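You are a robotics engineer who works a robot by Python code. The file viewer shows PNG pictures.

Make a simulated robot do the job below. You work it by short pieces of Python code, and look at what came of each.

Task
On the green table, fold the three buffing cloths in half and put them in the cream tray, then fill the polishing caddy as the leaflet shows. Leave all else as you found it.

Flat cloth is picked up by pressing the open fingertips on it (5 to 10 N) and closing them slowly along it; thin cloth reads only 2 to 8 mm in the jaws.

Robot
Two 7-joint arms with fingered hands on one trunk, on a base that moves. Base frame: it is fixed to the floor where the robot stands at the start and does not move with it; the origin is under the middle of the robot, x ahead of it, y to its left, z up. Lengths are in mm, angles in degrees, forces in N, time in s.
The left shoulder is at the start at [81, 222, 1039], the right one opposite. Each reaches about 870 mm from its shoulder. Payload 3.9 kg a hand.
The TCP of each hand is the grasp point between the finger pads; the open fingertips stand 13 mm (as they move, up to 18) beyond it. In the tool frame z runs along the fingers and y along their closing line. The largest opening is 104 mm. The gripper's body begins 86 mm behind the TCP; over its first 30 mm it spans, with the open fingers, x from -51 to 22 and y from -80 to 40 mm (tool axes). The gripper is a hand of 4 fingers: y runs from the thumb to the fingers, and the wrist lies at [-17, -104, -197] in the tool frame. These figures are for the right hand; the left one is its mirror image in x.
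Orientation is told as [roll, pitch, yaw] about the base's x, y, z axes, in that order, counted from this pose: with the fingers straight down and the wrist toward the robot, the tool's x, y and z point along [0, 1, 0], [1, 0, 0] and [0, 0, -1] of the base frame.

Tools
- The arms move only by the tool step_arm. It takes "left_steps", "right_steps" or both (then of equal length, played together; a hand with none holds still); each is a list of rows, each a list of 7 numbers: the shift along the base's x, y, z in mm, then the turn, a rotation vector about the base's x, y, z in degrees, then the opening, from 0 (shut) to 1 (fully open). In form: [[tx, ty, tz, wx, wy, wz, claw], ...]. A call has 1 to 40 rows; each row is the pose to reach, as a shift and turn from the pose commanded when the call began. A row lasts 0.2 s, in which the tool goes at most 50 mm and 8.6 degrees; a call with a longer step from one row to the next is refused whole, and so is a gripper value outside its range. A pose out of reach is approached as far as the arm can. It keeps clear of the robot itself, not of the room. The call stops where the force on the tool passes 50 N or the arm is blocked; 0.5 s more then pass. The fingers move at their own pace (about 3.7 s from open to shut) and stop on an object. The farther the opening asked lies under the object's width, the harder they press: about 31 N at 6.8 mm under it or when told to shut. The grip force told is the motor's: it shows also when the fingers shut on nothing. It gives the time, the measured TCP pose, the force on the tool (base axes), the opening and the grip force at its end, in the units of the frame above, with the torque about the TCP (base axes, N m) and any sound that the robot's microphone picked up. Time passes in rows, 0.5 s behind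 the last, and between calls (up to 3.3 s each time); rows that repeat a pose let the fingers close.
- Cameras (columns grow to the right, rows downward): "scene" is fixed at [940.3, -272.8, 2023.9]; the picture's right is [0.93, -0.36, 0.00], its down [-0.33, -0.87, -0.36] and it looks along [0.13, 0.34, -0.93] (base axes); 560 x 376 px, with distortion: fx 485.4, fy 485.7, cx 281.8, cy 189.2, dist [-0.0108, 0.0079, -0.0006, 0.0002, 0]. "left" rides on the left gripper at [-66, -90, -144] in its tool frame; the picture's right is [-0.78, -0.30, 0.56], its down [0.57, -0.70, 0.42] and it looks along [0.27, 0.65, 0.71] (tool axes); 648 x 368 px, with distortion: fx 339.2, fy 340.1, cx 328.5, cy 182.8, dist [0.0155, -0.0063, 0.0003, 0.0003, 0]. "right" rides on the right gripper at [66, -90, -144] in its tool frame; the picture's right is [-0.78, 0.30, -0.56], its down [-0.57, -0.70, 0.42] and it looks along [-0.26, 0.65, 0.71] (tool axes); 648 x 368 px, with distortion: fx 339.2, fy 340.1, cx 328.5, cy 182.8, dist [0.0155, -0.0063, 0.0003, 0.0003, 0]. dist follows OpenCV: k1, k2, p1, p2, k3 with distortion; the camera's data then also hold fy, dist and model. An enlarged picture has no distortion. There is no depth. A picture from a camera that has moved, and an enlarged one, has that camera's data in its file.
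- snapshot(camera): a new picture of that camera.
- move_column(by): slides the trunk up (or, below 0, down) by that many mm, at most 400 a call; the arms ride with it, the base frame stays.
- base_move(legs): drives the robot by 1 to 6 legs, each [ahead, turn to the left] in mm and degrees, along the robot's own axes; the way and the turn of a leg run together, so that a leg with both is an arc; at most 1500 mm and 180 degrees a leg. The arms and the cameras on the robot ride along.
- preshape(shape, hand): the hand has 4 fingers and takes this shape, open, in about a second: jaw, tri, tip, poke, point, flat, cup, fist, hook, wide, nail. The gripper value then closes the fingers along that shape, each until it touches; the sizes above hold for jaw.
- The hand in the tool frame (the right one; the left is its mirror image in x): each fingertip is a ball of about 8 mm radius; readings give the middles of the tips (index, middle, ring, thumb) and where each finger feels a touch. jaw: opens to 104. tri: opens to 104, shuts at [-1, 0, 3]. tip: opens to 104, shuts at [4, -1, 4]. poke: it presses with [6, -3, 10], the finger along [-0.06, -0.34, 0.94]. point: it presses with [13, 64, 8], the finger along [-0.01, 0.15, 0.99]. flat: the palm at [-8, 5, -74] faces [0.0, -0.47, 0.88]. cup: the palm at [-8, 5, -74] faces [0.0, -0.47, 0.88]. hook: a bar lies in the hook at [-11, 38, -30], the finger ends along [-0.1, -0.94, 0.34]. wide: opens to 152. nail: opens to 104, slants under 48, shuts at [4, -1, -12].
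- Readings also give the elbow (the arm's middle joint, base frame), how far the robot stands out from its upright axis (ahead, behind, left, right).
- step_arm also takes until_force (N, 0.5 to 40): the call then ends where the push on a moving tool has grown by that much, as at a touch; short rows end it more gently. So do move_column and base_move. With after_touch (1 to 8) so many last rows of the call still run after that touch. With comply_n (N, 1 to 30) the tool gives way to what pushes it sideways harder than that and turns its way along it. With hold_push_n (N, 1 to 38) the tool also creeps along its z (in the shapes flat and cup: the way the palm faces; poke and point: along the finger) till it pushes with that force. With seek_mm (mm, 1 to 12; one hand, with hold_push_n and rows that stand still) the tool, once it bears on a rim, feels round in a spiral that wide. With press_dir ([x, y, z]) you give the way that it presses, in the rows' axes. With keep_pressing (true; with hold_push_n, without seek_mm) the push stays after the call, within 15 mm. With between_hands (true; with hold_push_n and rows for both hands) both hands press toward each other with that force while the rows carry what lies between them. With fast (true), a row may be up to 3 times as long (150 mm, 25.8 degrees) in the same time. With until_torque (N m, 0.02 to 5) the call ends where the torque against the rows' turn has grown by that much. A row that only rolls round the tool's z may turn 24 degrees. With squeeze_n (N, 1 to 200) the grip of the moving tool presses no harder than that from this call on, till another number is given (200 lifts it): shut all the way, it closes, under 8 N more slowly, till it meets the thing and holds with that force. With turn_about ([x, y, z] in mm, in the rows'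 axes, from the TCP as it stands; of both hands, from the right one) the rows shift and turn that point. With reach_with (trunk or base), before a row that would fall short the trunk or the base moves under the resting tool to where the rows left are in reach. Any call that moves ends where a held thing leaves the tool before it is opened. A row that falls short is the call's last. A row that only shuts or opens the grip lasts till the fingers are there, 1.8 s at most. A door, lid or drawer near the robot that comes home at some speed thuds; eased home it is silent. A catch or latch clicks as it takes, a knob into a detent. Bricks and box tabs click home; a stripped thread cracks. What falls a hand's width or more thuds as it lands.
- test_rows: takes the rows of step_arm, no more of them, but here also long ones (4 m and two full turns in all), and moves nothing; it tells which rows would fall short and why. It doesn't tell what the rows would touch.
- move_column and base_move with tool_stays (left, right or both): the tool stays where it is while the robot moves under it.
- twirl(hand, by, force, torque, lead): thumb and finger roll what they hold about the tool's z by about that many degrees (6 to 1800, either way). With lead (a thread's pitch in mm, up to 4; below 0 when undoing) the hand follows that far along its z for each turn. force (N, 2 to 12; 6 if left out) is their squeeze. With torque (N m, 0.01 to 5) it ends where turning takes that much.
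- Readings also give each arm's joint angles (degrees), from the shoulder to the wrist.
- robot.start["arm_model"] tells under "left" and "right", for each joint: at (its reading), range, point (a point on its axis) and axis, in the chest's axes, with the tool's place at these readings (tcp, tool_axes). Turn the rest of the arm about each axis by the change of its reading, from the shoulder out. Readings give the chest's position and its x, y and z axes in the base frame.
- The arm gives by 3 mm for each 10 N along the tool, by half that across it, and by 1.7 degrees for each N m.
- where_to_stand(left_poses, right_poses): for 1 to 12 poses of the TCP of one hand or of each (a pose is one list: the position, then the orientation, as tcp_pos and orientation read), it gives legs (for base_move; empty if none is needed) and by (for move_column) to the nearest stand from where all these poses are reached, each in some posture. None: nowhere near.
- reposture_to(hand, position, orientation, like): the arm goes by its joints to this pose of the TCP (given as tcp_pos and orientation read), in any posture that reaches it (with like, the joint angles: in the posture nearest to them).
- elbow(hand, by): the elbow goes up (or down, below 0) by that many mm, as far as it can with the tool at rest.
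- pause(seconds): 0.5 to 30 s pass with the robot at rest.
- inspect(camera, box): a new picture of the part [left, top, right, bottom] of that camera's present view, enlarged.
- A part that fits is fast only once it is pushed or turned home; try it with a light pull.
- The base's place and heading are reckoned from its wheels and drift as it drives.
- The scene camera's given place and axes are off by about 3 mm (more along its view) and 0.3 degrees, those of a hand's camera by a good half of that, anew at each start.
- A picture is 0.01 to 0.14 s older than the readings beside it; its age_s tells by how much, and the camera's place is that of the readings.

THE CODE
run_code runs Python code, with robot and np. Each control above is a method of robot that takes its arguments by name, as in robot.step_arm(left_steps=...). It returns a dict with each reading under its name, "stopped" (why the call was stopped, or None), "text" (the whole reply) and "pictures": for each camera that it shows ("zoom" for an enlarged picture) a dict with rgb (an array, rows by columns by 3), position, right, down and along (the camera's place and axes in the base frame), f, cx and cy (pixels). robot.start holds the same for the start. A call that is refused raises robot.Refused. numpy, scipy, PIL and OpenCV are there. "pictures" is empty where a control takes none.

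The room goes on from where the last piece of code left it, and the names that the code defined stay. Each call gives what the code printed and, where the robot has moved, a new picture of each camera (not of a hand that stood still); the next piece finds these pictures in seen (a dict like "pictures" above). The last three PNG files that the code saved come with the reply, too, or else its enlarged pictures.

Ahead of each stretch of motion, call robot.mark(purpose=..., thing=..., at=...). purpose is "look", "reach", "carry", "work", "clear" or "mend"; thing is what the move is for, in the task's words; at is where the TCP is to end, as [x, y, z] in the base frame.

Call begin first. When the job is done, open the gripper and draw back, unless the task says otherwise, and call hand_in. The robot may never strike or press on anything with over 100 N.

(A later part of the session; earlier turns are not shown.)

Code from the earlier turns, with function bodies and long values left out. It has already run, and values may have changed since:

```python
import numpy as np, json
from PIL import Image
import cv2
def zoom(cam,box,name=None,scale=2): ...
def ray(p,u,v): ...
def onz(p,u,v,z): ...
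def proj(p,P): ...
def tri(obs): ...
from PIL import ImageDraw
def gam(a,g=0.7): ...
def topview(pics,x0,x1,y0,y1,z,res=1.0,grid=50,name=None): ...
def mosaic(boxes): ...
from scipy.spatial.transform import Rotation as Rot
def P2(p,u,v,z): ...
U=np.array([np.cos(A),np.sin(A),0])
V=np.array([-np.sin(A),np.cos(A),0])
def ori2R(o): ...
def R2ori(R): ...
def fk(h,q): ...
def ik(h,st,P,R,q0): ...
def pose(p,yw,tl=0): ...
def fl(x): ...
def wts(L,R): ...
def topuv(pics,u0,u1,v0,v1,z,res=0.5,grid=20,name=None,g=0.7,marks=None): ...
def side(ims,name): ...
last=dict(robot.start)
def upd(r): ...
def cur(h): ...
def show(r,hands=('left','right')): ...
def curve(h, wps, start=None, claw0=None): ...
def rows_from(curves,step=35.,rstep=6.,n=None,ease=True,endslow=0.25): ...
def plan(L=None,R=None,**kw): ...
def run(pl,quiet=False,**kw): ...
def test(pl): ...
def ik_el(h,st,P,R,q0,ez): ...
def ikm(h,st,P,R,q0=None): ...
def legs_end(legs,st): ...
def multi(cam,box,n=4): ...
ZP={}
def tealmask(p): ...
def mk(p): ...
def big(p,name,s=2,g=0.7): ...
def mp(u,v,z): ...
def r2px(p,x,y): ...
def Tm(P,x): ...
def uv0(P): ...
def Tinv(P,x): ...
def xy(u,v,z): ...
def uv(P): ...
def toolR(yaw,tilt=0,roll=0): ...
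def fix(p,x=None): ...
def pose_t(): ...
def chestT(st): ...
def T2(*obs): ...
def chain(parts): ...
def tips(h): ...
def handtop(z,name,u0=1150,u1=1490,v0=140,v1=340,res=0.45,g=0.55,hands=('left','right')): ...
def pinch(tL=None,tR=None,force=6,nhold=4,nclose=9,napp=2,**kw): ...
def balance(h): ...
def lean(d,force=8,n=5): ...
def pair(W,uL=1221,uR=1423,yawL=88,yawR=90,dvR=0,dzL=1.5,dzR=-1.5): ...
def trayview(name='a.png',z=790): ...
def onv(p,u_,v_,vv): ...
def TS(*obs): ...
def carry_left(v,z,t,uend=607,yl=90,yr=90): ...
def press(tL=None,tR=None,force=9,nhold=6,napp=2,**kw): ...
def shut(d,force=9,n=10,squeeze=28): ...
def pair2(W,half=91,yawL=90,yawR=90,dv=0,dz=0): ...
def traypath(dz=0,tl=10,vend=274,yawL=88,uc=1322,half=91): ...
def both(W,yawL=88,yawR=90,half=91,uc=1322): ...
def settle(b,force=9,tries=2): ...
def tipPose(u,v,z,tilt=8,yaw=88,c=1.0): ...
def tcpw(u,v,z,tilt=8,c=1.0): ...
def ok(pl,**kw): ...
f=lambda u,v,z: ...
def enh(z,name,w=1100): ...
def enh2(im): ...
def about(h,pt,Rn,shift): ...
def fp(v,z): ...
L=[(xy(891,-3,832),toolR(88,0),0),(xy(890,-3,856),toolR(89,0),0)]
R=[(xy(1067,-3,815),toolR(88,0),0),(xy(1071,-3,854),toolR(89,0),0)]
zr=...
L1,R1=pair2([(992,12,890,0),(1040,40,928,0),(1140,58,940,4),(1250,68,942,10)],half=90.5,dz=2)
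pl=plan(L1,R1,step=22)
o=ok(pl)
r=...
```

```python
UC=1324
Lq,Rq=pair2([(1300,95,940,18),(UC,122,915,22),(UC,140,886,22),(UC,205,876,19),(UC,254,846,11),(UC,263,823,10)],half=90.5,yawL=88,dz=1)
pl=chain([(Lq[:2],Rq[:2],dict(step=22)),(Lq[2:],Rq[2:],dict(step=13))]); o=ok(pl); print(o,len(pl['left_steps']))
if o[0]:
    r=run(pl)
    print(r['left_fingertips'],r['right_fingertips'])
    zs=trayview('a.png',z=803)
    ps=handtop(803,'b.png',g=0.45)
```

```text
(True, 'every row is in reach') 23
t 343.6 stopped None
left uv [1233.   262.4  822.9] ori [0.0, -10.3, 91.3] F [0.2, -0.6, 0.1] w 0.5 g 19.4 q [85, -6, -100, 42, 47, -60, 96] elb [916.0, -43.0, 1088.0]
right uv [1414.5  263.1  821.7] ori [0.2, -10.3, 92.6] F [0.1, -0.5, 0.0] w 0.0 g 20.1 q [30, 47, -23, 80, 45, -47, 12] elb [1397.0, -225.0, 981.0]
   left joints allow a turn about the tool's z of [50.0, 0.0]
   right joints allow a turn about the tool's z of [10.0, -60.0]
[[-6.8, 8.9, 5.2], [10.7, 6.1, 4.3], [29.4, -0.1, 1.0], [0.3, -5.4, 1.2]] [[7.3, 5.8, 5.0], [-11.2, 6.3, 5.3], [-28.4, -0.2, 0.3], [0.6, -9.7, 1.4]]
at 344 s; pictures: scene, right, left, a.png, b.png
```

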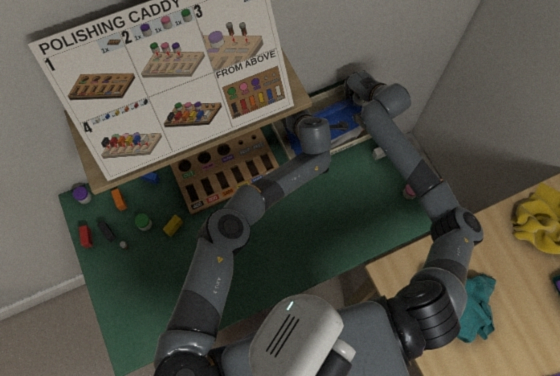

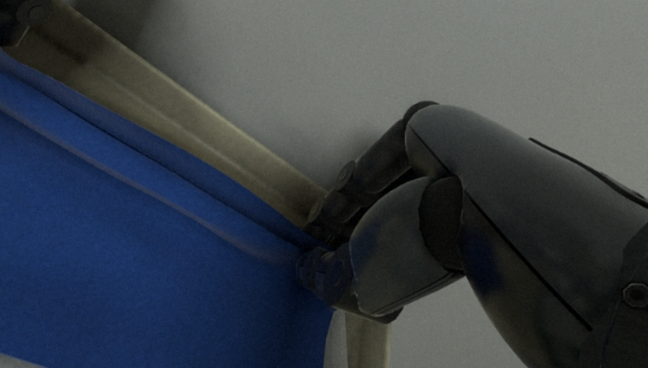

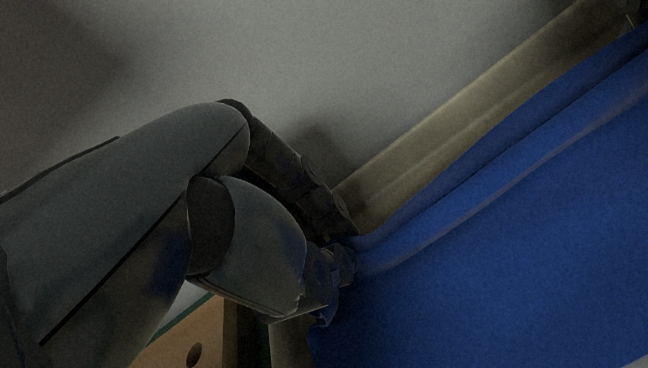

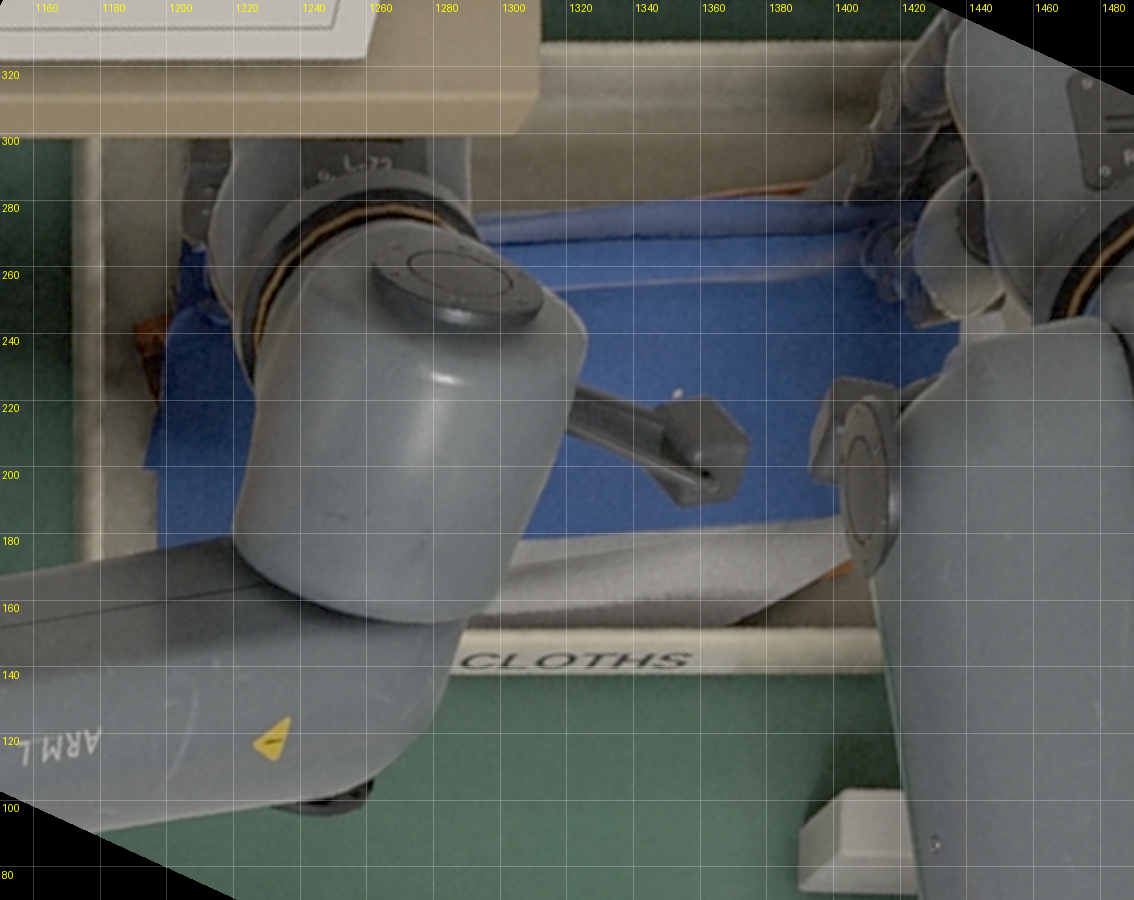

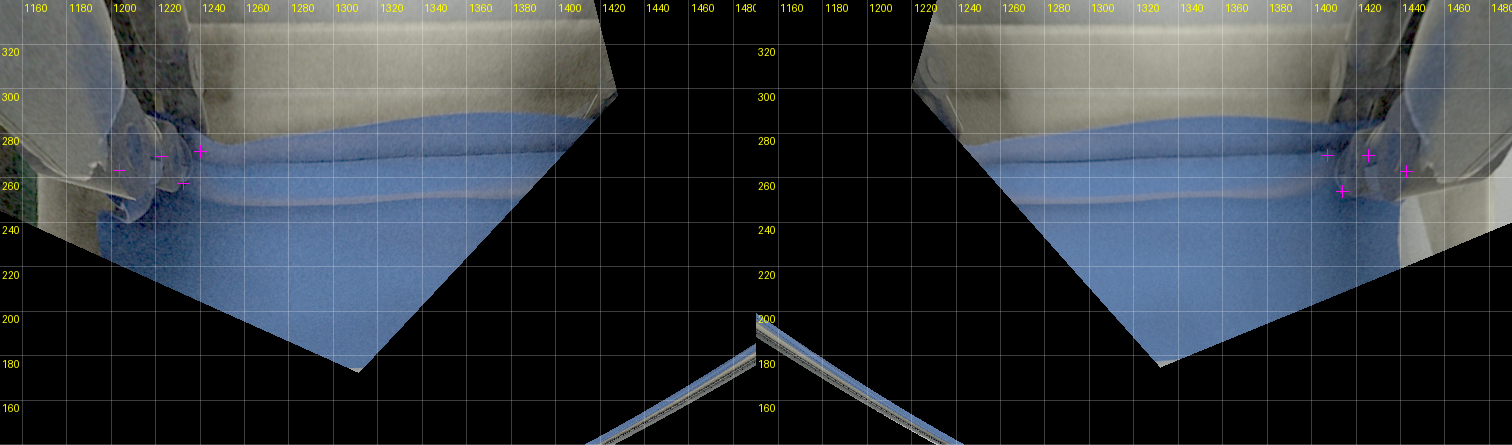

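```python
A=both([(263,823,10,.1),(263,825,10,.28)],uc=UC,half=90.5)
B=both([(274,834,13,.28),(275,862,18,.3),(200,888,18,.4),(125,900,14,.42)],uc=UC,half=90.5)
BL=B[0][:3]+[(xy(1200,110,902),toolR(89,12),.42),(xy(1130,75,900),toolR(90,6),.45)]
BR=B[1][:3]+[(xy(1416,120,900),toolR(90,12),.42),(xy(1422,60,895),toolR(90,6),.45)]
pl=chain([(A[0],A[1],dict(n=6)),(BL,BR,dict(step=24))])
o=ok(pl); print(o,len(pl['left_steps']))
if o[0]:
    robot.mark(purpose='clear',thing='blue buffing cloth',at=fl(BR[-1][0]))
    r=run(pl)
    zs=trayview('a.png',z=800)
    zl=multi('left',[330,0,648,260],2); zr=multi('right',[0,0,360,300],2)
    Image.fromarray(gam(zl['rgb'],0.5)).resize((1100,1100*zl['rgb'].shape[0]//zl['rgb'].shape[1]),Image.LANCZOS).save('b.png')
    Image.fromarray(gam(zr['rgb'],0.5)).resize((1100,1100*zr['rgb'].shape[0]//zr['rgb'].shape[1]),Image.LANCZOS).save('c.png')
```

```text
(True, 'every row is in reach') 21
t 348.9 stopped None
left uv [1129.5   75.   900. ] ori [0.1, -5.7, 92.5] F [0.5, -0.7, 0.0] w 45.4 g 0.0 q [88, 27, -91, 115, 44, -92, 119] elb [774.0, 16.0, 1153.0]
right uv [1421.7   59.2  895.2] ori [0.1, -6.0, 93.1] F [0.2, -0.3, -0.2] w 45.6 g 0.1 q [-14, 67, 9, 124, 56, -57, 20] elb [1451.0, -414.0, 1029.0]
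   left joints allow a turn about the tool's z of [90.0, -60.0]
   right joints allow a turn about the tool's z of [130.0, -200.0]
at 349 s; pictures: scene, right, left, a.png, b.png, c.png
```

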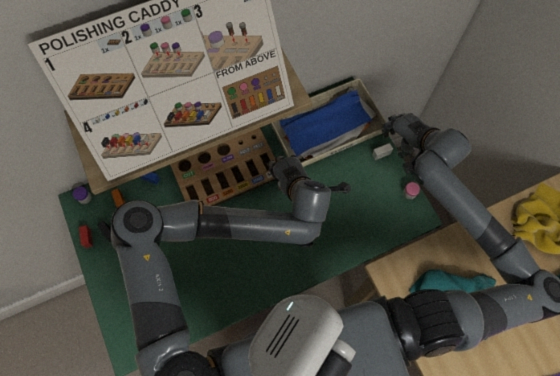

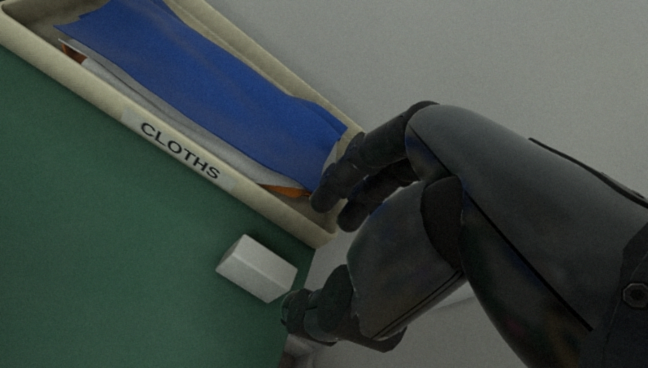

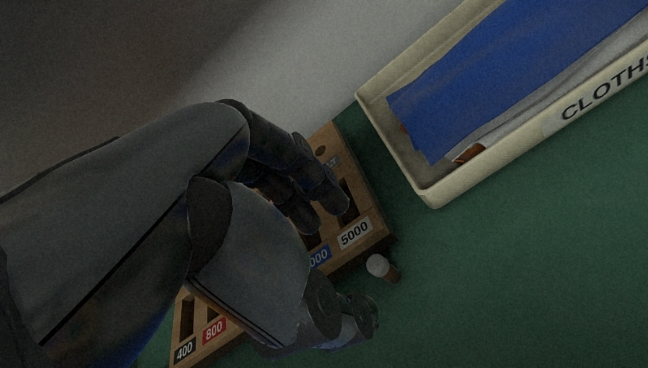

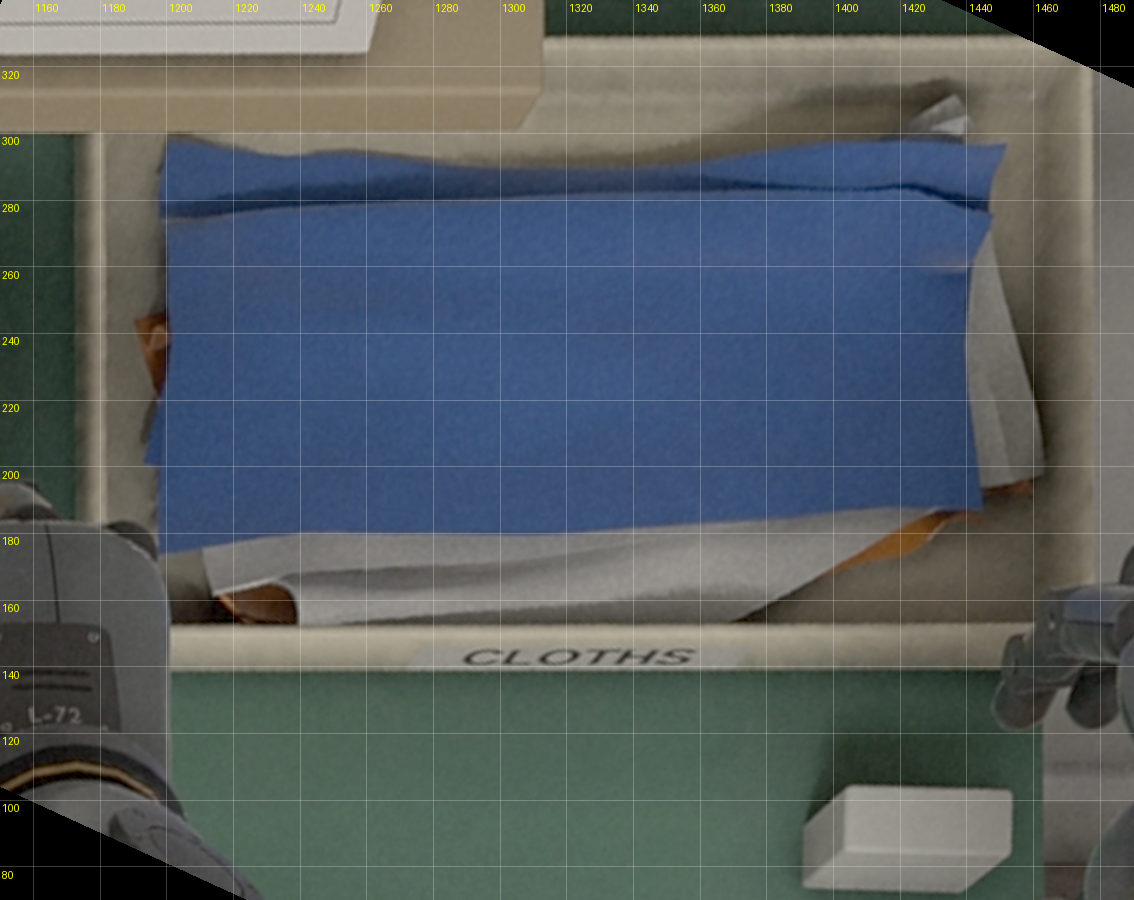

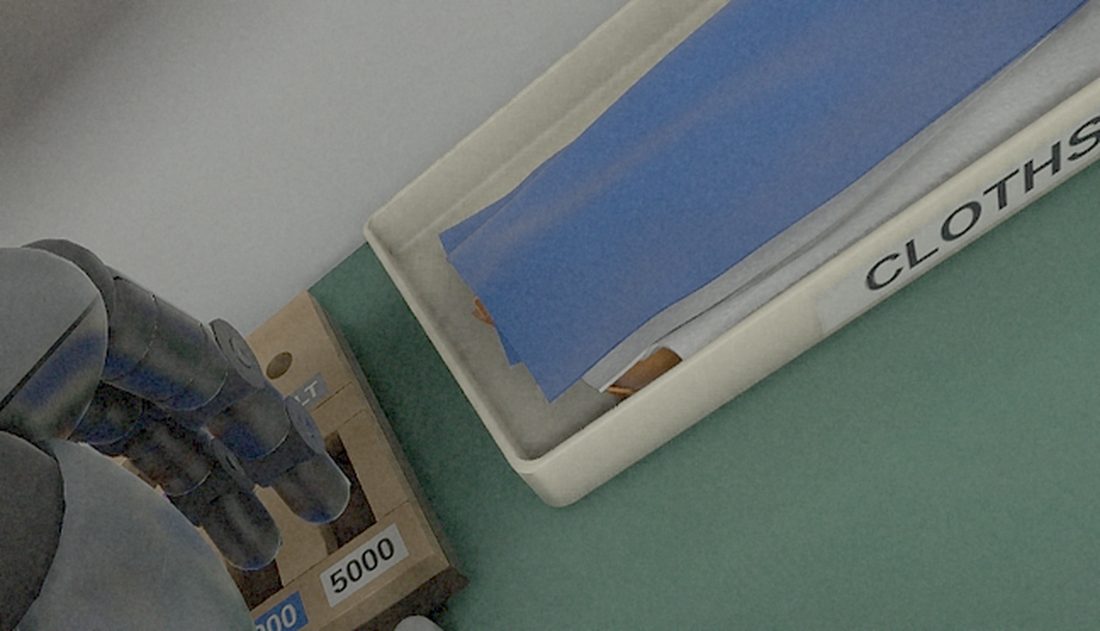

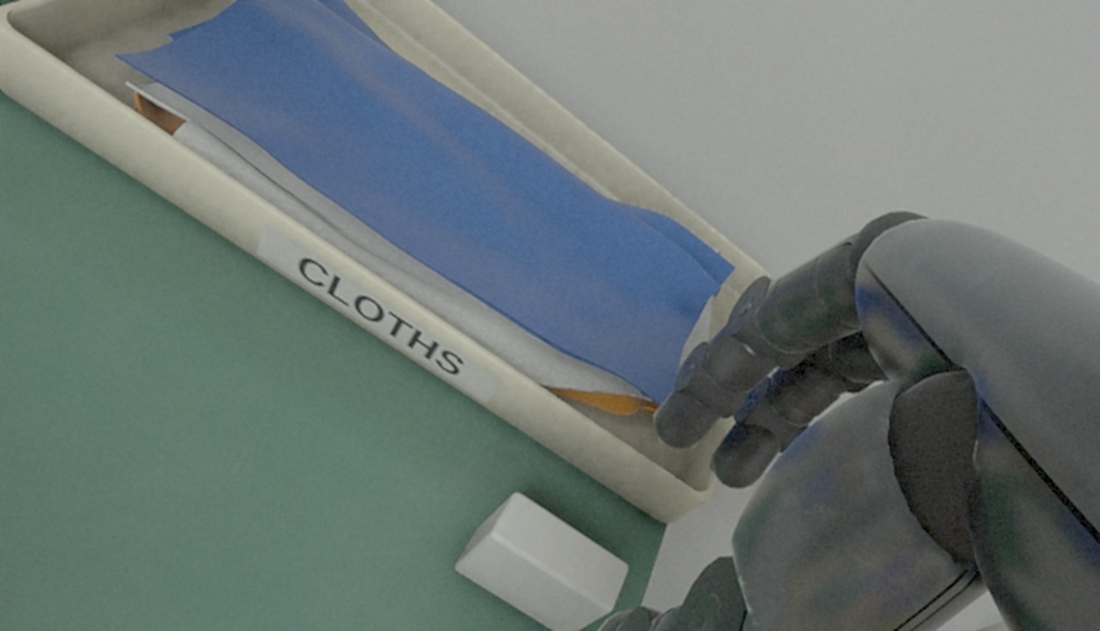

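```python
z1=multi('scene',[25,0,185,125],3); z2=multi('scene',[150,0,305,125],3); z3=multi('scene',[65,85,235,185],3)
for z,n in((z1,'a.png'),(z2,'b.png'),(z3,'c.png')):
    Image.fromarray(gam(z['rgb'],0.8)).resize((1200,1200*z['rgb'].shape[0]//z['rgb'].shape[1]),Image.LANCZOS).save(n)
```

```text
at 349 s; pictures: a.png, b.png, c.png
```

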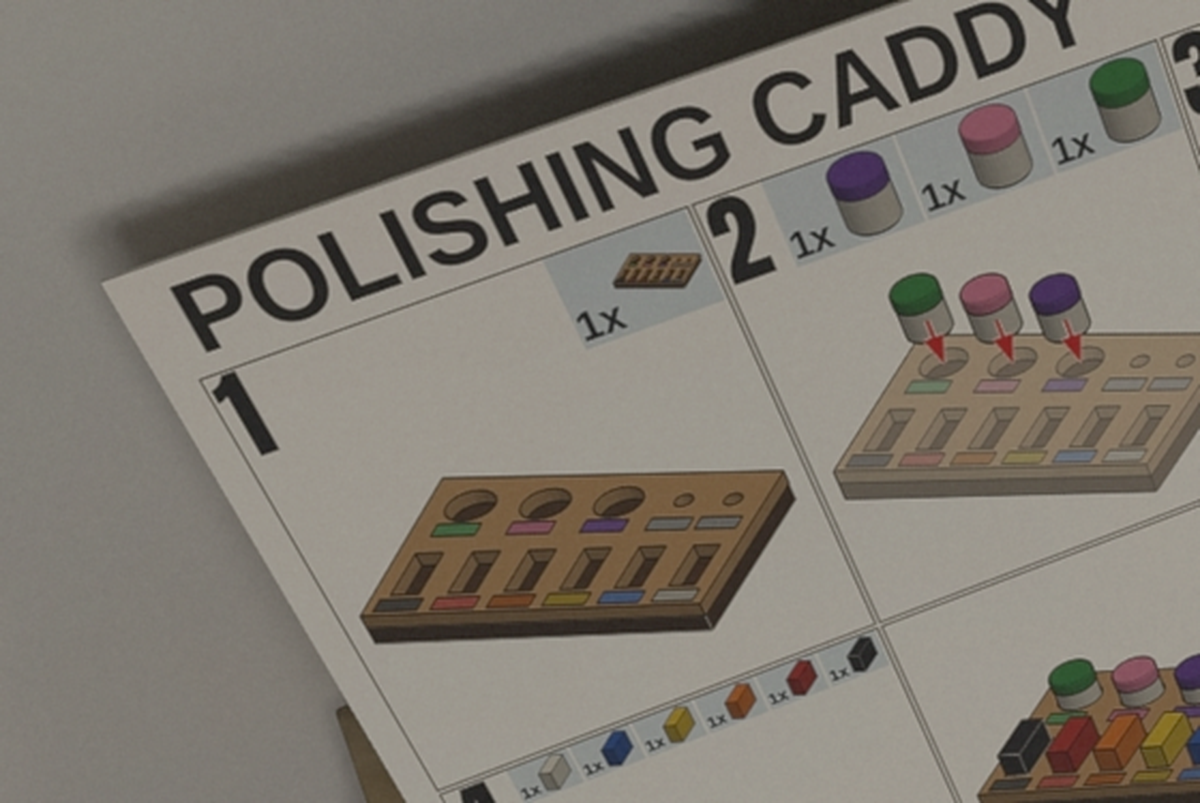

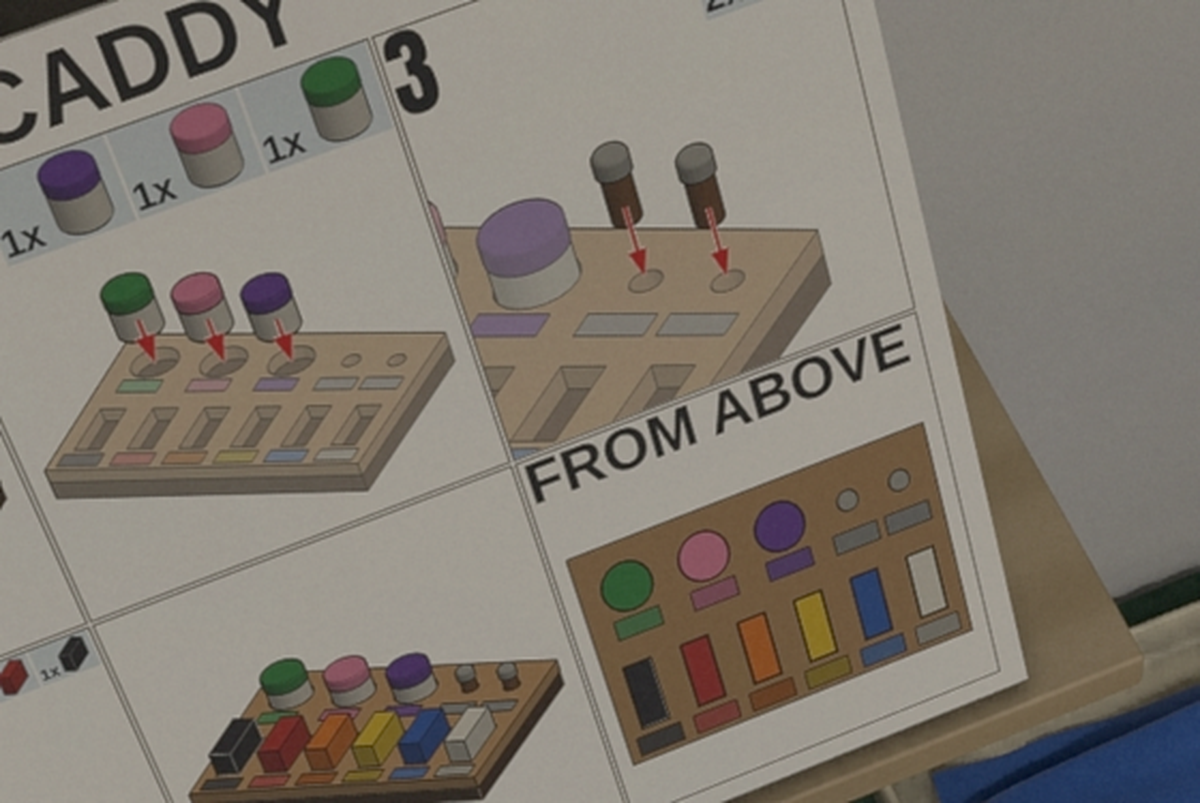

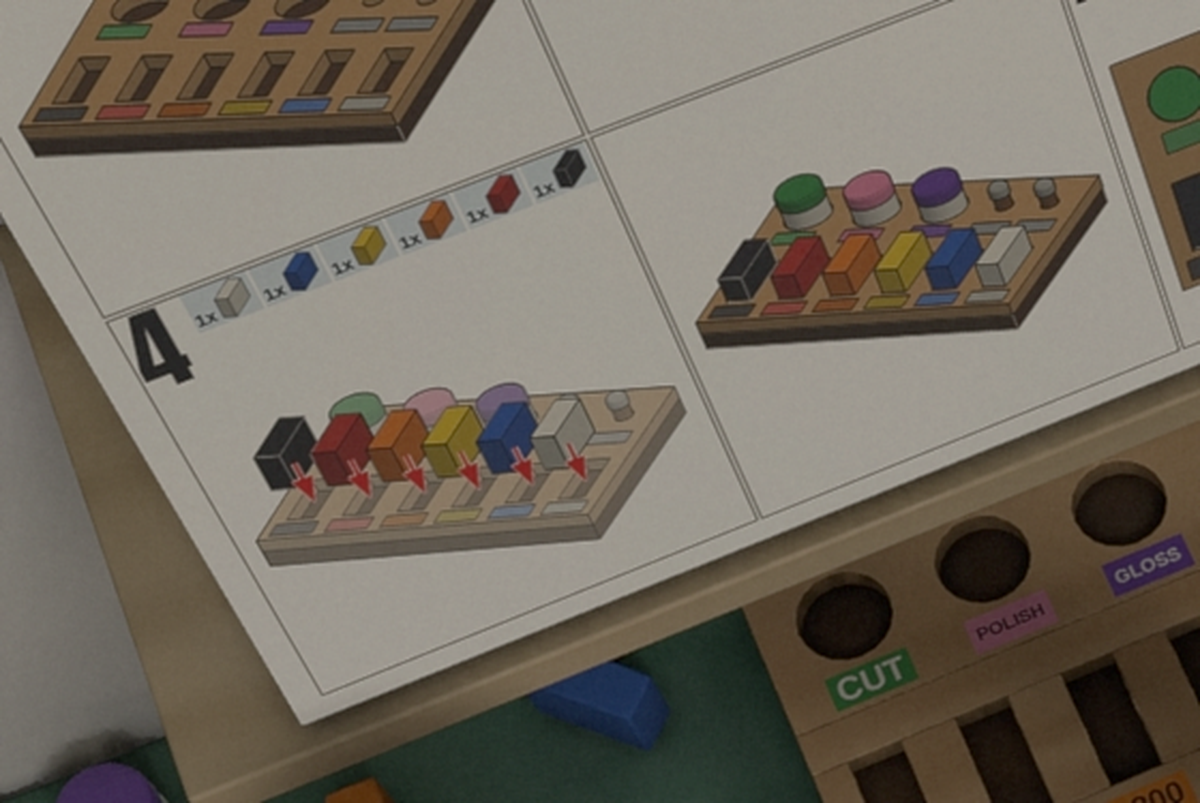

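```python
print({k:(v['rgb'].shape,round(v['f'])) for k,v in ZP.items()}); print(U,V)
topuv([ZP[k] for k in ('l1','l2','l3','l4')],560,880,90,350,782,0.28,20,'a.png',g=0.6)
topuv([ZP[k] for k in ('c1','c2','c3','c4')],860,1160,95,320,806,0.25,20,'b.png',g=0.6)
```

```text
{'l1': ((375, 560, 3), 3008), 'l2': ((375, 560, 3), 3005), 'l3': ((375, 560, 3), 3013), 'l4': ((375, 560, 3), 3013), 'c1': ((375, 560, 3), 3016), 'c2': ((375, 560, 3), 3019), 'c3': ((375, 560, 3), 3019), 'c4': ((375, 560, 3), 3022), 'r1': ((375, 560, 3), 2603), 't1': ((375, 560, 3), 2603), 't2': ((375, 560, 3), 2430)}
[0.99808114 0.06191955 0.        ] [-0.06191955  0.99808114  0.        ]
at 349 s; pictures: a.png, b.png
```

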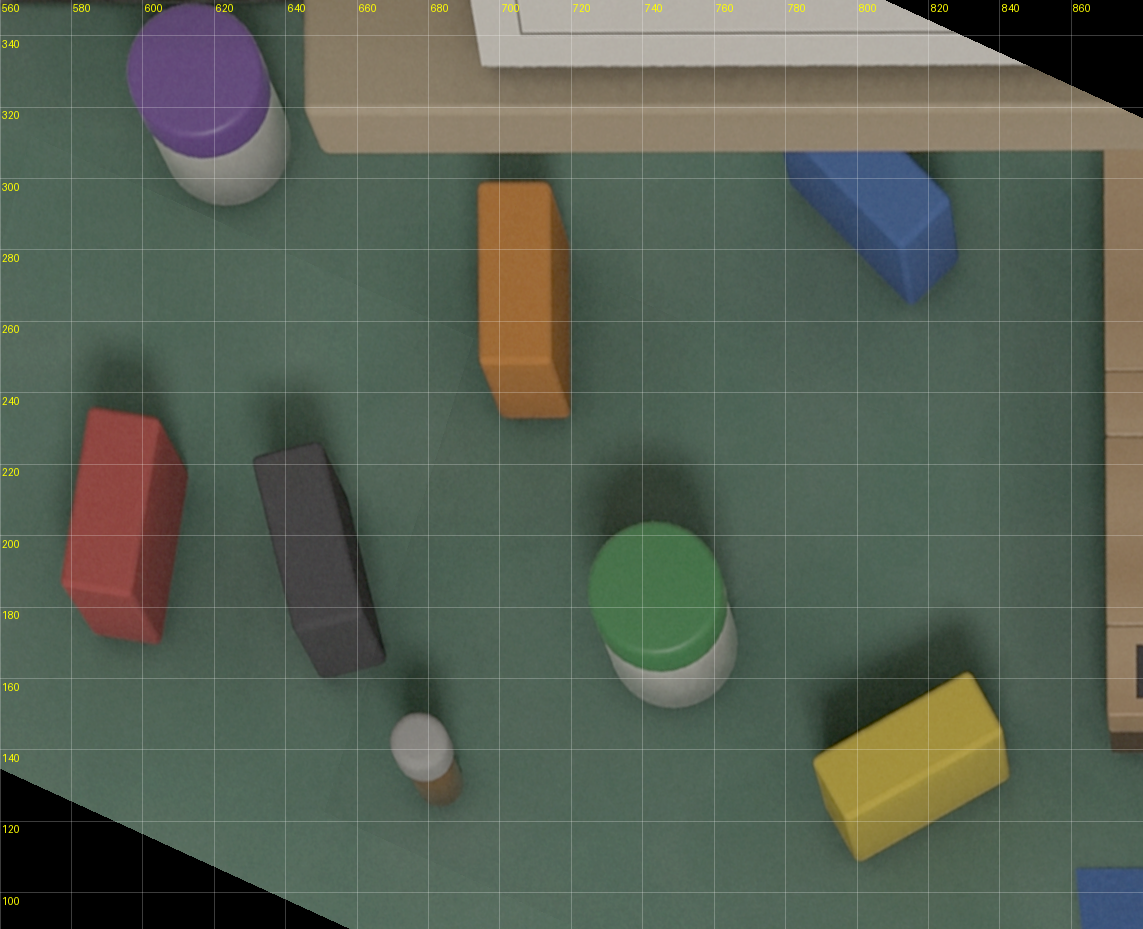

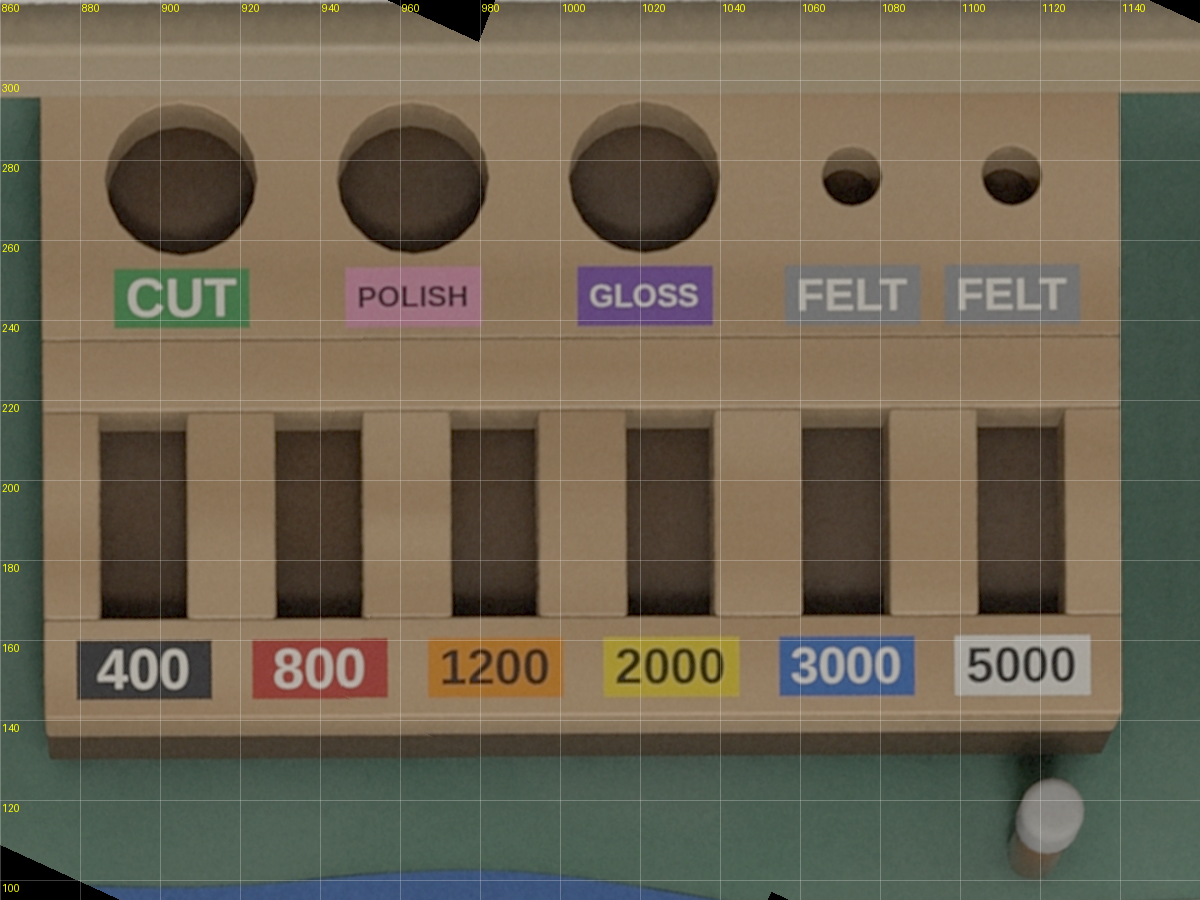

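```python
from scipy.optimize import minimize
from scipy.ndimage import map_coordinates
BM=np.array([U,V,[0,0,1.]])   # map -> start base: P@BM
def campos(p): return BM@np.array(p['position'],float)
def seg(a,b,step=1.0,trim=1.5):
    a=np.array(a,float);b=np.array(b,float);L=np.linalg.norm(b-a); n=max(3,int(L/step)); t=np.linspace(trim/L,1-trim/L,n)[:,None]; return a+(b-a)*t
def arc(c,r,z,a0=0,a1=2*np.pi,step=1.0):
    n=max(4,int(abs(a1-a0)*r/step)); t=np.linspace(a0,a1,n); return np.c_[c[0]+r*np.cos(t),c[1]+r*np.sin(t),np.full(n,z)]
def m_cyl(C,c,r,z0,z1,top=True,bottom=True,sil=True,n=None):
    d=C[:2]-np.array(c[:2]); a=np.arctan2(d[1],d[0]); b=np.arccos(min(1,r/np.linalg.norm(d))); E=[]
    def ar(z,a0,a1,n): t=np.linspace(a0,a1,n); return np.c_[c[0]+r*np.cos(t),c[1]+r*np.sin(t),np.full(n,z)]
    n=n or max(16,int(round(r/6.)*16))
    if top=='far': E.append(ar(z1,a+b,a-b+2*np.pi,n))
    elif top: E.append(ar(z1,0,2*np.pi,2*n))
    if bottom: E.append(ar(z0,a-b,a+b,n))
    if sil:
        for s in(-1,1):
            q=np.array(c[:2])+r*np.array([np.cos(a+s*b),np.sin(a+s*b)]); t=np.linspace(z0+.5,z1-.5,12); E.append(np.c_[np.full(12,q[0]),np.full(12,q[1]),t])
    return E
JD=dict(rb=17.5,rl=18.2,hb=29.,h=42.); BD=dict(rb=6.,rl=8.,hb=24.,h=32.); KD=dict(L=48.,W=20.,H=35.)
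def m_two(C,u,v,z,D):
    E=m_cyl(C,(u,v),D['rl'],z+D['hb'],z+D['h'],top='far')
    d=np.linalg.norm(C[:2]-[u,v]); hid=np.sqrt(max(0,D['rl']**2-D['rb']**2))*(C[2]-z-D['hb'])/d
    E+=m_cyl(C,(u,v),D['rb'],z,max(z+2,z+D['hb']-hid),top=False)
    return E
def m_box(C,u,v,z,yaw,D=None,Rm=None,inner=False):
    D=D or KD; R_=Rot.from_euler('z',yaw,degrees=True).as_matrix() if Rm is None else Rm
    hs=np.array([D['L'],D['W'],D['H']])/2; o=np.array([u,v,z])+R_[:,2]*hs[2]; Cl=R_.T@(C-o); E=[]
    for ax in range(3):
        i,j=[k for k in range(3) if k!=ax]
        for si in(-1,1):
            for sj in(-1,1):
                vi=si*Cl[i]>hs[i]; vj=sj*Cl[j]>hs[j]
                if (vi!=vj) or (inner and vi and vj):
                    a=np.zeros(3);a[i]=si*hs[i];a[j]=sj*hs[j];b=a.copy();a[ax]=-hs[ax]+2;b[ax]=hs[ax]-2
                    t=np.linspace(0,1,[30,12,22][ax])[:,None]; E.append(o+(a+(b-a)*t)@R_.T)
    return E
def prep(p,sig):
    a=np.sqrt(p['rgb'].astype(np.float32)/255+0.004); a=cv2.GaussianBlur(a,(0,0),sig)
    return cv2.Sobel(a,cv2.CV_32F,1,0,ksize=3)/8*sig*2.5,cv2.Sobel(a,cv2.CV_32F,0,1,ksize=3)/8*sig*2.5
def escore(p,G,E,sat=0.08,each=False):
    out=[]
    for e in E:
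        q=proj(p,e@BM); t=np.gradient(q,axis=0); t/=np.linalg.norm(t,axis=1)[:,None]+1e-9
        mx=q[:,0].astype(np.float32)[None];my=q[:,1].astype(np.float32)[None]
        gx=np.stack([map_coordinates(G[0][...,k],[q[:,1],q[:,0]],order=1) for k in range(3)],1); gy=np.stack([map_coordinates(G[1][...,k],[q[:,1],q[:,0]],order=1) for k in range(3)],1)
        g=np.linalg.norm(-gx*t[:,1:2]+gy*t[:,0:1],axis=1)
        if 'mask' in p: g=g*map_coordinates(p['mask'],[q[:,1],q[:,0]],order=1)
        out.append(np.log1p(g/sat))
    return out if each else sum(o.sum() for o in out)
def efit(pics,model,x0,scale,sigs=(4,2,1.2),verbose=False):
    x=np.array(x0,float); scale=np.array(scale,float); Cs=[campos(p) for p in pics]
    for sg in sigs:
        Gs=[prep(p,sg) for p in pics]
        f=lambda y:-sum(escore(p,G,model(C,y*scale)) for p,G,C in zip(pics,Gs,Cs))
        y=x/scale; st=sg/3
        s=minimize(f,y,method='Nelder-Mead',options=dict(initial_simplex=np.vstack([y,y+np.eye(len(y))*st]),xatol=.02,fatol=.02,maxfev=250*len(y)))
        x=s.x*scale
    return x,-s.fun
def over(p,E,s=2,g=0.55,crop=None,col=(255,0,255)):
    im=Image.fromarray(gam(p['rgb'],g)); im=im.resize((int(im.width*s),int(im.height*s)),Image.LANCZOS); d=ImageDraw.Draw(im); Q=[]
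    for e in E:
        q=(proj(p,e@BM)+.5)*s; Q.append(q)
        for x,y in q: d.ellipse([x-1,y-1,x+1,y+1],fill=col)
    if crop:
        Q=np.vstack(Q); im=im.crop((int(max(0,Q[:,0].min()-crop)),int(max(0,Q[:,1].min()-crop)),int(min(im.width,Q[:,0].max()+crop)),int(min(im.height,Q[:,1].max()+crop))))
    return im
def best(P,keys=None):
    o=[]
    for k in keys or ZP:
        q=proj(ZP[k],mp(*P))[0]; h,w=ZP[k]['rgb'].shape[:2]; o.append((min(q[0],w-q[0],q[1],h-q[1]),k))
    return ZP[max(o)[1]]
OBJ={}; ims=[]
for n,(u,v) in dict(green=(749,169.5),purple=(624,309),pink=(1435,-50)).items():
    p=best((u,v,803)); mdl=lambda C,x:m_two(C,x[0],x[1],782,dict(rb=x[2],rl=x[3],hb=x[4],h=x[5]))
    x,s=efit([p],mdl,[u,v,17.5,18.2,29,42],[1,1,.5,.5,1.5,1.5]); print(n,x.round(2),round(s)); OBJ[n]=x[:2]; ims.append(over(p,mdl(campos(p),x),2.5,crop=20))
for n,(u,v) in dict(bob1=(683,130),bob2=(1122,115)).items():
    p=best((u,v,800)); mdl=lambda C,x:m_two(C,x[0],x[1],782,dict(rb=x[2],rl=x[3],hb=x[4],h=x[5]))
    x,s=efit([p],mdl,[u,v,6,8,24,32],[1,1,.5,.5,1.5,1.5],sigs=(2.5,1.5,1)); print(n,x.round(2),round(s)); OBJ[n]=x[:2]; ims.append(over(p,mdl(campos(p),x),4,crop=20))
side(ims,'a.png'); ims=[]
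for n,(u,v,a) in dict(red=(600,196,82),black=(652,186,104),orange=(710,257,90),yellow=(818,130,29),white=(1421,88,0),blue=(803,290,135)).items():
    p=best((u,v,800)); mdl=lambda C,x:m_box(C,x[0],x[1],782,x[2],dict(L=x[3],W=x[4],H=x[5]))
    x,s=efit([p],mdl,[u,v,a,48,20,35],[1,1,1.5,1,.5,1.5]); print(n,x.round(2),round(s)); OBJ[n]=x[:3]; ims.append(over(p,mdl(campos(p),x),2,crop=15))
side(ims,'b.png')
```

```text
green [748.52 169.93  17.85  18.19  25.97  36.74] 201
purple [623.33 310.72  17.91  18.48  26.6   36.41] 234
pink [1436.12  -47.34   18.17   18.45   36.26   34.8 ] 252
bob1 [678.81 139.2    7.89   7.94   0.09   7.6 ] 128
bob2 [1125.77  123.71    8.12    8.08   -0.38    6.57] 139
red [599.58 194.89  80.54  48.3   18.69  34.87] 139
black [653.43 185.42 103.78  47.9   19.63  34.13] 110
orange [709.92 257.15  90.25  47.73  19.05  35.52] 155
yellow [816.94 128.19  29.43  48.85  18.06  36.07] 187
white [1421.93   88.19   -1.66   48.47   18.88   34.21] 222
blue [803.98 288.59 133.71  50.78  18.3   37.75] 77
at 349 s; pictures: a.png, b.png
```

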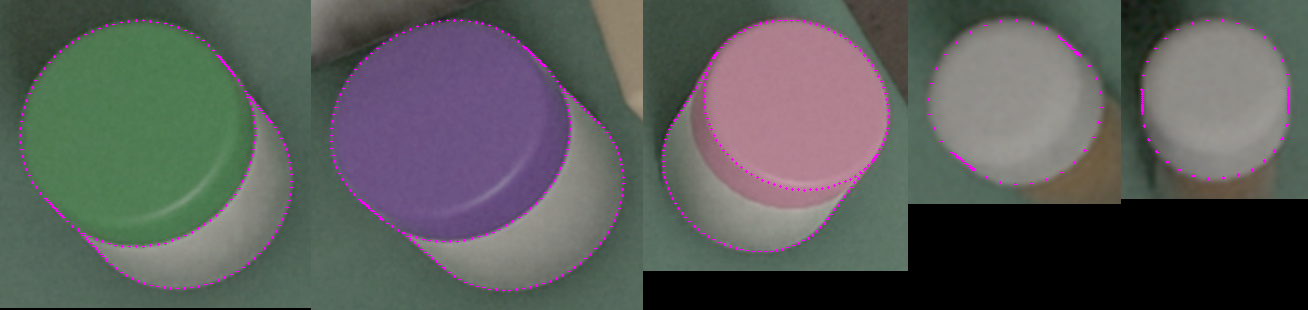

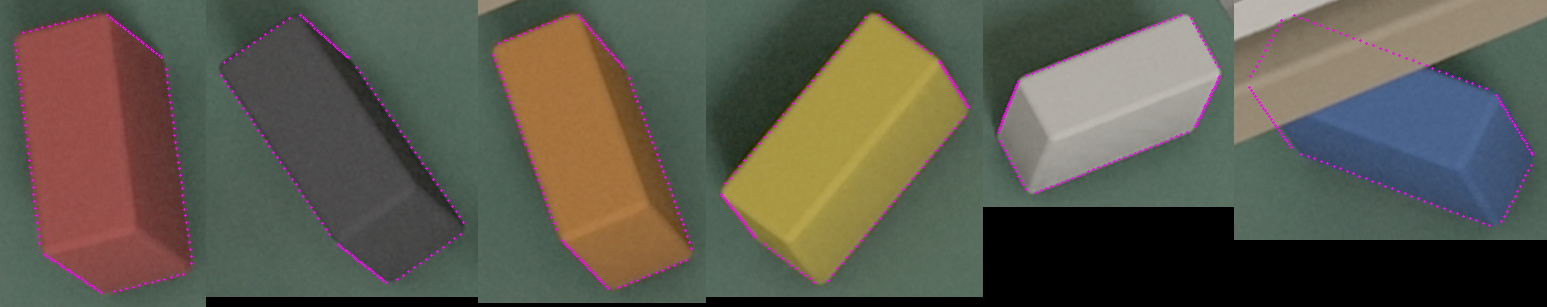

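```python
CP=[ZP[k] for k in('c1','c2','c3','c4')]
def rect(u,v,w,l,z,n=(10,24),trim=1.5):
    a=np.linspace(-w/2+trim,w/2-trim,n[0]);b=np.linspace(-l/2+trim,l/2-trim,n[1])
    return [np.c_[u+a,np.full(n[0],v+s*l/2),np.full(n[0],z)] for s in(-1,1)]+[np.c_[np.full(n[1],u+s*w/2),v+b,np.full(n[1],z)] for s in(-1,1)]
def circ(u,v,r,z,n=48): t=np.linspace(0,2*np.pi,n); return [np.c_[u+r*np.cos(t),v+r*np.sin(t),np.full(n,z)]]
HO={}
for n,(u,v,r) in dict(green=(905.3,275.5,19),pink=(963.3,276,19),purple=(1021.3,276,19),bob1=(1073,276,7.3),bob2=(1113,276.2,7.3)).items():
    x,s=efit([best((u,v,806),['c1','c2','c3','c4'])],lambda C,x:circ(*x,806),[u,v,r],[.5,.5,.3],sigs=(1.5,1)); HO[n]=x; print(n,x.round(2))
for n,u in dict(black=895.5,red=939.5,orange=983.5,yellow=1027.5,blue=1071.5,white=1115.5).items():
    x,s=efit([best((u,192,806),['c1','c2','c3','c4'])],lambda C,x:rect(*x,806),[u,191.8,22,52],[.4,.4,.3,.3],sigs=(1.2,1)); HO[n]=x; print(n,x.round(2))
LB={}
for n,(u,v) in dict(l1=(896,152.5),l2=(940,152.8),l3=(984,153),l4=(1028,153.3),l5=(1072,153.6),l6=(1115.7,153.8),j1=(905.4,245.5),j2=(963.3,246),j3=(1021.3,246.2),f1=(1073,246.4),f2=(1113,246.5)).items():
    x,s=efit([best((u,v,806),['c1','c2','c3','c4'])],lambda C,x:rect(*x,806,n=(16,8)),[u,v,33.8,15],[.4,.4,.3,.3],sigs=(1.2,1)); LB[n]=x; print(n,x.round(2))
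ims=[]
for n,(u,v) in dict(bob1=(683,130),bob2=(1121.5,115)).items():
    p=best((u,v,800)); mdl=lambda C,x:m_two(C,x[0],x[1],782,dict(rb=x[2],rl=8,hb=x[3],h=x[3]+7.3))
    x,s=efit([p],mdl,[u,v,6,24],[.5,.5,.2,.7],sigs=(1.5,1)); print(n,x.round(2),round(s)); OBJ[n]=x[:2]; ims.append(over(p,mdl(campos(p),x),4,crop=20))
side(ims,'a.png')
```

```text
green [905.2  275.29  18.74]
pink [963.03 275.45  18.72]
purple [1021.04  275.79   18.79]
bob1 [1072.95  276.      7.3 ]
bob2 [1112.83  276.16    7.31]
black [895.76 191.09  21.9   51.7 ]
red [939.62 191.28  21.89  51.75]
orange [983.51 191.65  21.81  51.62]
yellow [1027.45  191.9    21.99   51.74]
blue [1071.31  192.04   22.02   51.68]
white [1115.18  192.21   21.99   51.73]
l1 [895.94 152.63  33.79  14.71]
l2 [939.89 152.83  33.69  14.75]
l3 [983.85 153.01  33.75  14.69]
l4 [1027.8   153.27   33.69   14.77]
l5 [1071.64  153.62   33.7    14.68]
l6 [1115.51  153.84   34.03   15.06]
j1 [905.38 245.7   33.71  14.65]
j2 [963.26 245.95  34.12  15.03]
j3 [1021.23  246.17   33.81   14.89]
f1 [1073.21  246.37   34.02   14.97]
f2 [1113.11  246.53   33.94   14.98]
bob1 [683.08 130.96   6.48  22.23] 98
bob2 [1125.73  123.57    8.01   -0.23] 139
at 349 s; pictures: a.png
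```

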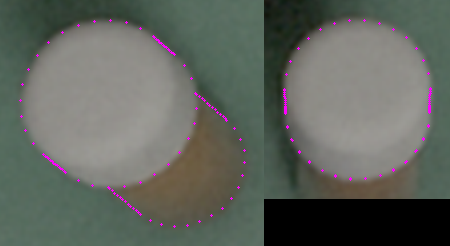

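```python
OBJ['bob2']=np.array([1122.05,115.4]); OBJ['bob1']=np.array([683.1,130.9]); OBJ['blue']=np.array([804.7,287.6,133.7]); OBJ['pink']=np.array([1435.6,-47.8])
JD=dict(rb=17.9,rl=18.4,hb=26.2,h=36.7); BD=dict(rb=6.45,rl=8.0,hb=22.3,h=29.6); KD=dict(L=48.4,W=19.0,H=35.0)
CH=dict(black=(-110,0),red=(-66,0),orange=(-22,0),yellow=(22,0),blue=(66,0),white=(110,0),green=(-100.1,84.2),pink=(-42.1,84.2),purple=(16.0,84.2),bob1=(68.1,84.2),bob2=(108.1,84.2))
CAD0=np.array([1005.47,191.7,806.,0.29])
def cpt(cad,xy_):
    a=np.radians(cad[3]); return np.array([cad[0]+xy_[0]*np.cos(a)-xy_[1]*np.sin(a),cad[1]+xy_[0]*np.sin(a)+xy_[1]*np.cos(a),cad[2]])
FILLED=set()
def cad_local():
    E=[]
    for n,(x,y) in CH.items():
        if n not in FILLED:
            if y==0: E+=rect(x,0,22,51.85,0,n=(8,18))
            else: E+=circ(x,y,7.32 if 'bob' in n else 18.8,0,n=24 if 'bob' in n else 44)
        E+=rect(x+(0.0 if y==0 else 0.0),-38.6 if y==0 else 54.55,33.9,14.85,0,n=(12,6))
    return E
def m_cad(x,L=None):
    Rz=Rot.from_euler('z',x[3],degrees=True).as_matrix(); return [e@Rz.T+np.array(x[:3]) for e in (L or cad_local())]
L_=cad_local()
x,s=efit(CP,lambda C,x:m_cad(x,L_),CAD0,[.5,.5,1.5,.2],sigs=(1.2,)); print(x.round(2),s)
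POS=[('left','green',(748.5,170,815),90,8),('left','greenP',(905,276,835),90,10),('left','purple',(623,311,815),117,13),('left','purpleP',(1021,276,835),90,13),('left','bob1',(683,131,812),90,8),('left','bob1P',(1073,276,830),90,8),
('left','black',(653,185,813),104,4),('left','red',(600,195,813),80.5,4),('left','orange',(710,257,813),90,4),('left','yellow',(817,128,813),29.4,4),('left','yellowUp',(817,128,865),29.4,4),('left','blue',(805,288,813),134,7),('left','blackP',(896,191,850),90,4),('left','blueP',(1071,192,850),90,7),
('right','pink',(1436,-48,813),90,10),('right','pinkUp',(1400,0,860),90,10),('right','pinkP',(963,276,835),90,10),('right','bob2',(1122,115,810),90,8),('right','bob2P',(1113,276,830),90,8),('right','white',(1422,88,811),178.3,4),('right','whiteP',(1115,192,850),90,4)]
for h,n,P,yw,t in POS:
    o=[]
    for cz in(1140,1200,1260):
        m,q,e=ikm(h,(957,-396,81.85,cz),xy(*P),toolR(yw,t),q0=np.array(last[h+'_joint angles'])); o.append((round(float(m)),np.round(e).astype(int).tolist()))
    print(h,n,o,q.round().astype(int).tolist())
```

```text
[1005.72  193.09  802.77    0.29] 2987.7414022389694
left green [(17, [491, -149, 1163]), (26, [501, -132, 1191]), (36, [515, -117, 1217])] [48, 75, -99, 108, -7, -44, 117]
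left greenP [(40, [600, -34, 1106]), (47, [613, -32, 1141]), (45, [631, -33, 1171])] [59, 47, -94, 87, 12, -51, 105]
left purple [(48, [525, -96, 1149]), (45, [535, -90, 1166]), (38, [552, -85, 1182])] [48, 64, -90, 77, 11, -45, 117]
left purpleP [(45, [689, -8, 1064]), (43, [701, -17, 1094]), (36, [720, -22, 1135])] [59, 28, -91, 74, 11, -59, 104]
left bob1 [(15, [474, -204, 1198]), (24, [479, -178, 1223]), (34, [483, -171, 1230])] [33, 85, -89, 110, -18, -37, 121]
left bob1P [(41, [742, 0, 1064]), (36, [755, -10, 1098]), (29, [776, -21, 1137])] [63, 18, -91, 63, 22, -57, 99]
left black [(22, [483, -172, 1180]), (30, [492, -148, 1216]), (40, [504, -128, 1241])] [50, 81, -102, 104, 4, -40, 120]
left red [(32, [475, -199, 1193]), (45, [482, -170, 1226]), (46, [486, -164, 1233])] [35, 85, -85, 88, -17, -7, 115]
left orange [(36, [510, -116, 1157]), (44, [520, -104, 1185]), (47, [533, -100, 1199])] [47, 69, -89, 91, 13, -32, 96]
left yellow [(18, [502, -135, 1188]), (26, [516, -109, 1226]), (40, [525, -99, 1237])] [57, 75, -106, 104, 17, 1, 51]
left yellowUp [(14, [494, -154, 1203]), (19, [503, -132, 1245]), (30, [522, -100, 1287])] [71, 80, -117, 112, 24, 1, 50]
left blue [(36, [632, -12, 1146]), (39, [643, -12, 1162]), (39, [663, -15, 1184])] [65, 42, -102, 78, 37, -72, 129]
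left blackP [(22, [569, -51, 1145]), (28, [577, -51, 1163]), (37, [587, -56, 1180])] [55, 56, -91, 107, 15, -61, 103]
left blueP [(36, [716, 8, 1106]), (40, [724, 0, 1128]), (45, [738, -8, 1164])] [67, 27, -97, 88, 22, -70, 110]
right pink [(13, [1327, -508, 931]), (20, [1275, -486, 952]), (28, [1325, -507, 1049])] [-31, 34, 7, 116, 45, -39, -14]
right pinkUp [(10, [1392, -481, 971]), (15, [1365, -483, 1005]), (23, [1329, -476, 1033])] [-25, 33, 4, 121, 35, -48, -2]
right pinkP [(40, [1255, -70, 1066]), (35, [1240, -80, 1092]), (28, [1217, -89, 1127])] [62, 14, -89, 62, 16, -49, 90]
right bob2 [(23, [1370, -268, 930]), (31, [1353, -288, 970]), (41, [1307, -319, 998])] [7, 27, -45, 103, -10, -55, 51]
right bob2P [(47, [1349, -126, 1039]), (42, [1334, -132, 1069]), (35, [1315, -133, 1110])] [50, 32, -75, 73, 15, -43, 74]
right white [(30, [1448, -227, 1088]), (26, [1432, -211, 1123]), (17, [1404, -185, 1153])] [45, 53, -51, 45, 117, -82, -110]
right whiteP [(33, [1385, -167, 1026]), (40, [1368, -183, 1045]), (48, [1349, -196, 1074])] [35, 37, -61, 96, 12, -58, 64]
at 349 s; pictures: none, as the robot has not moved
```

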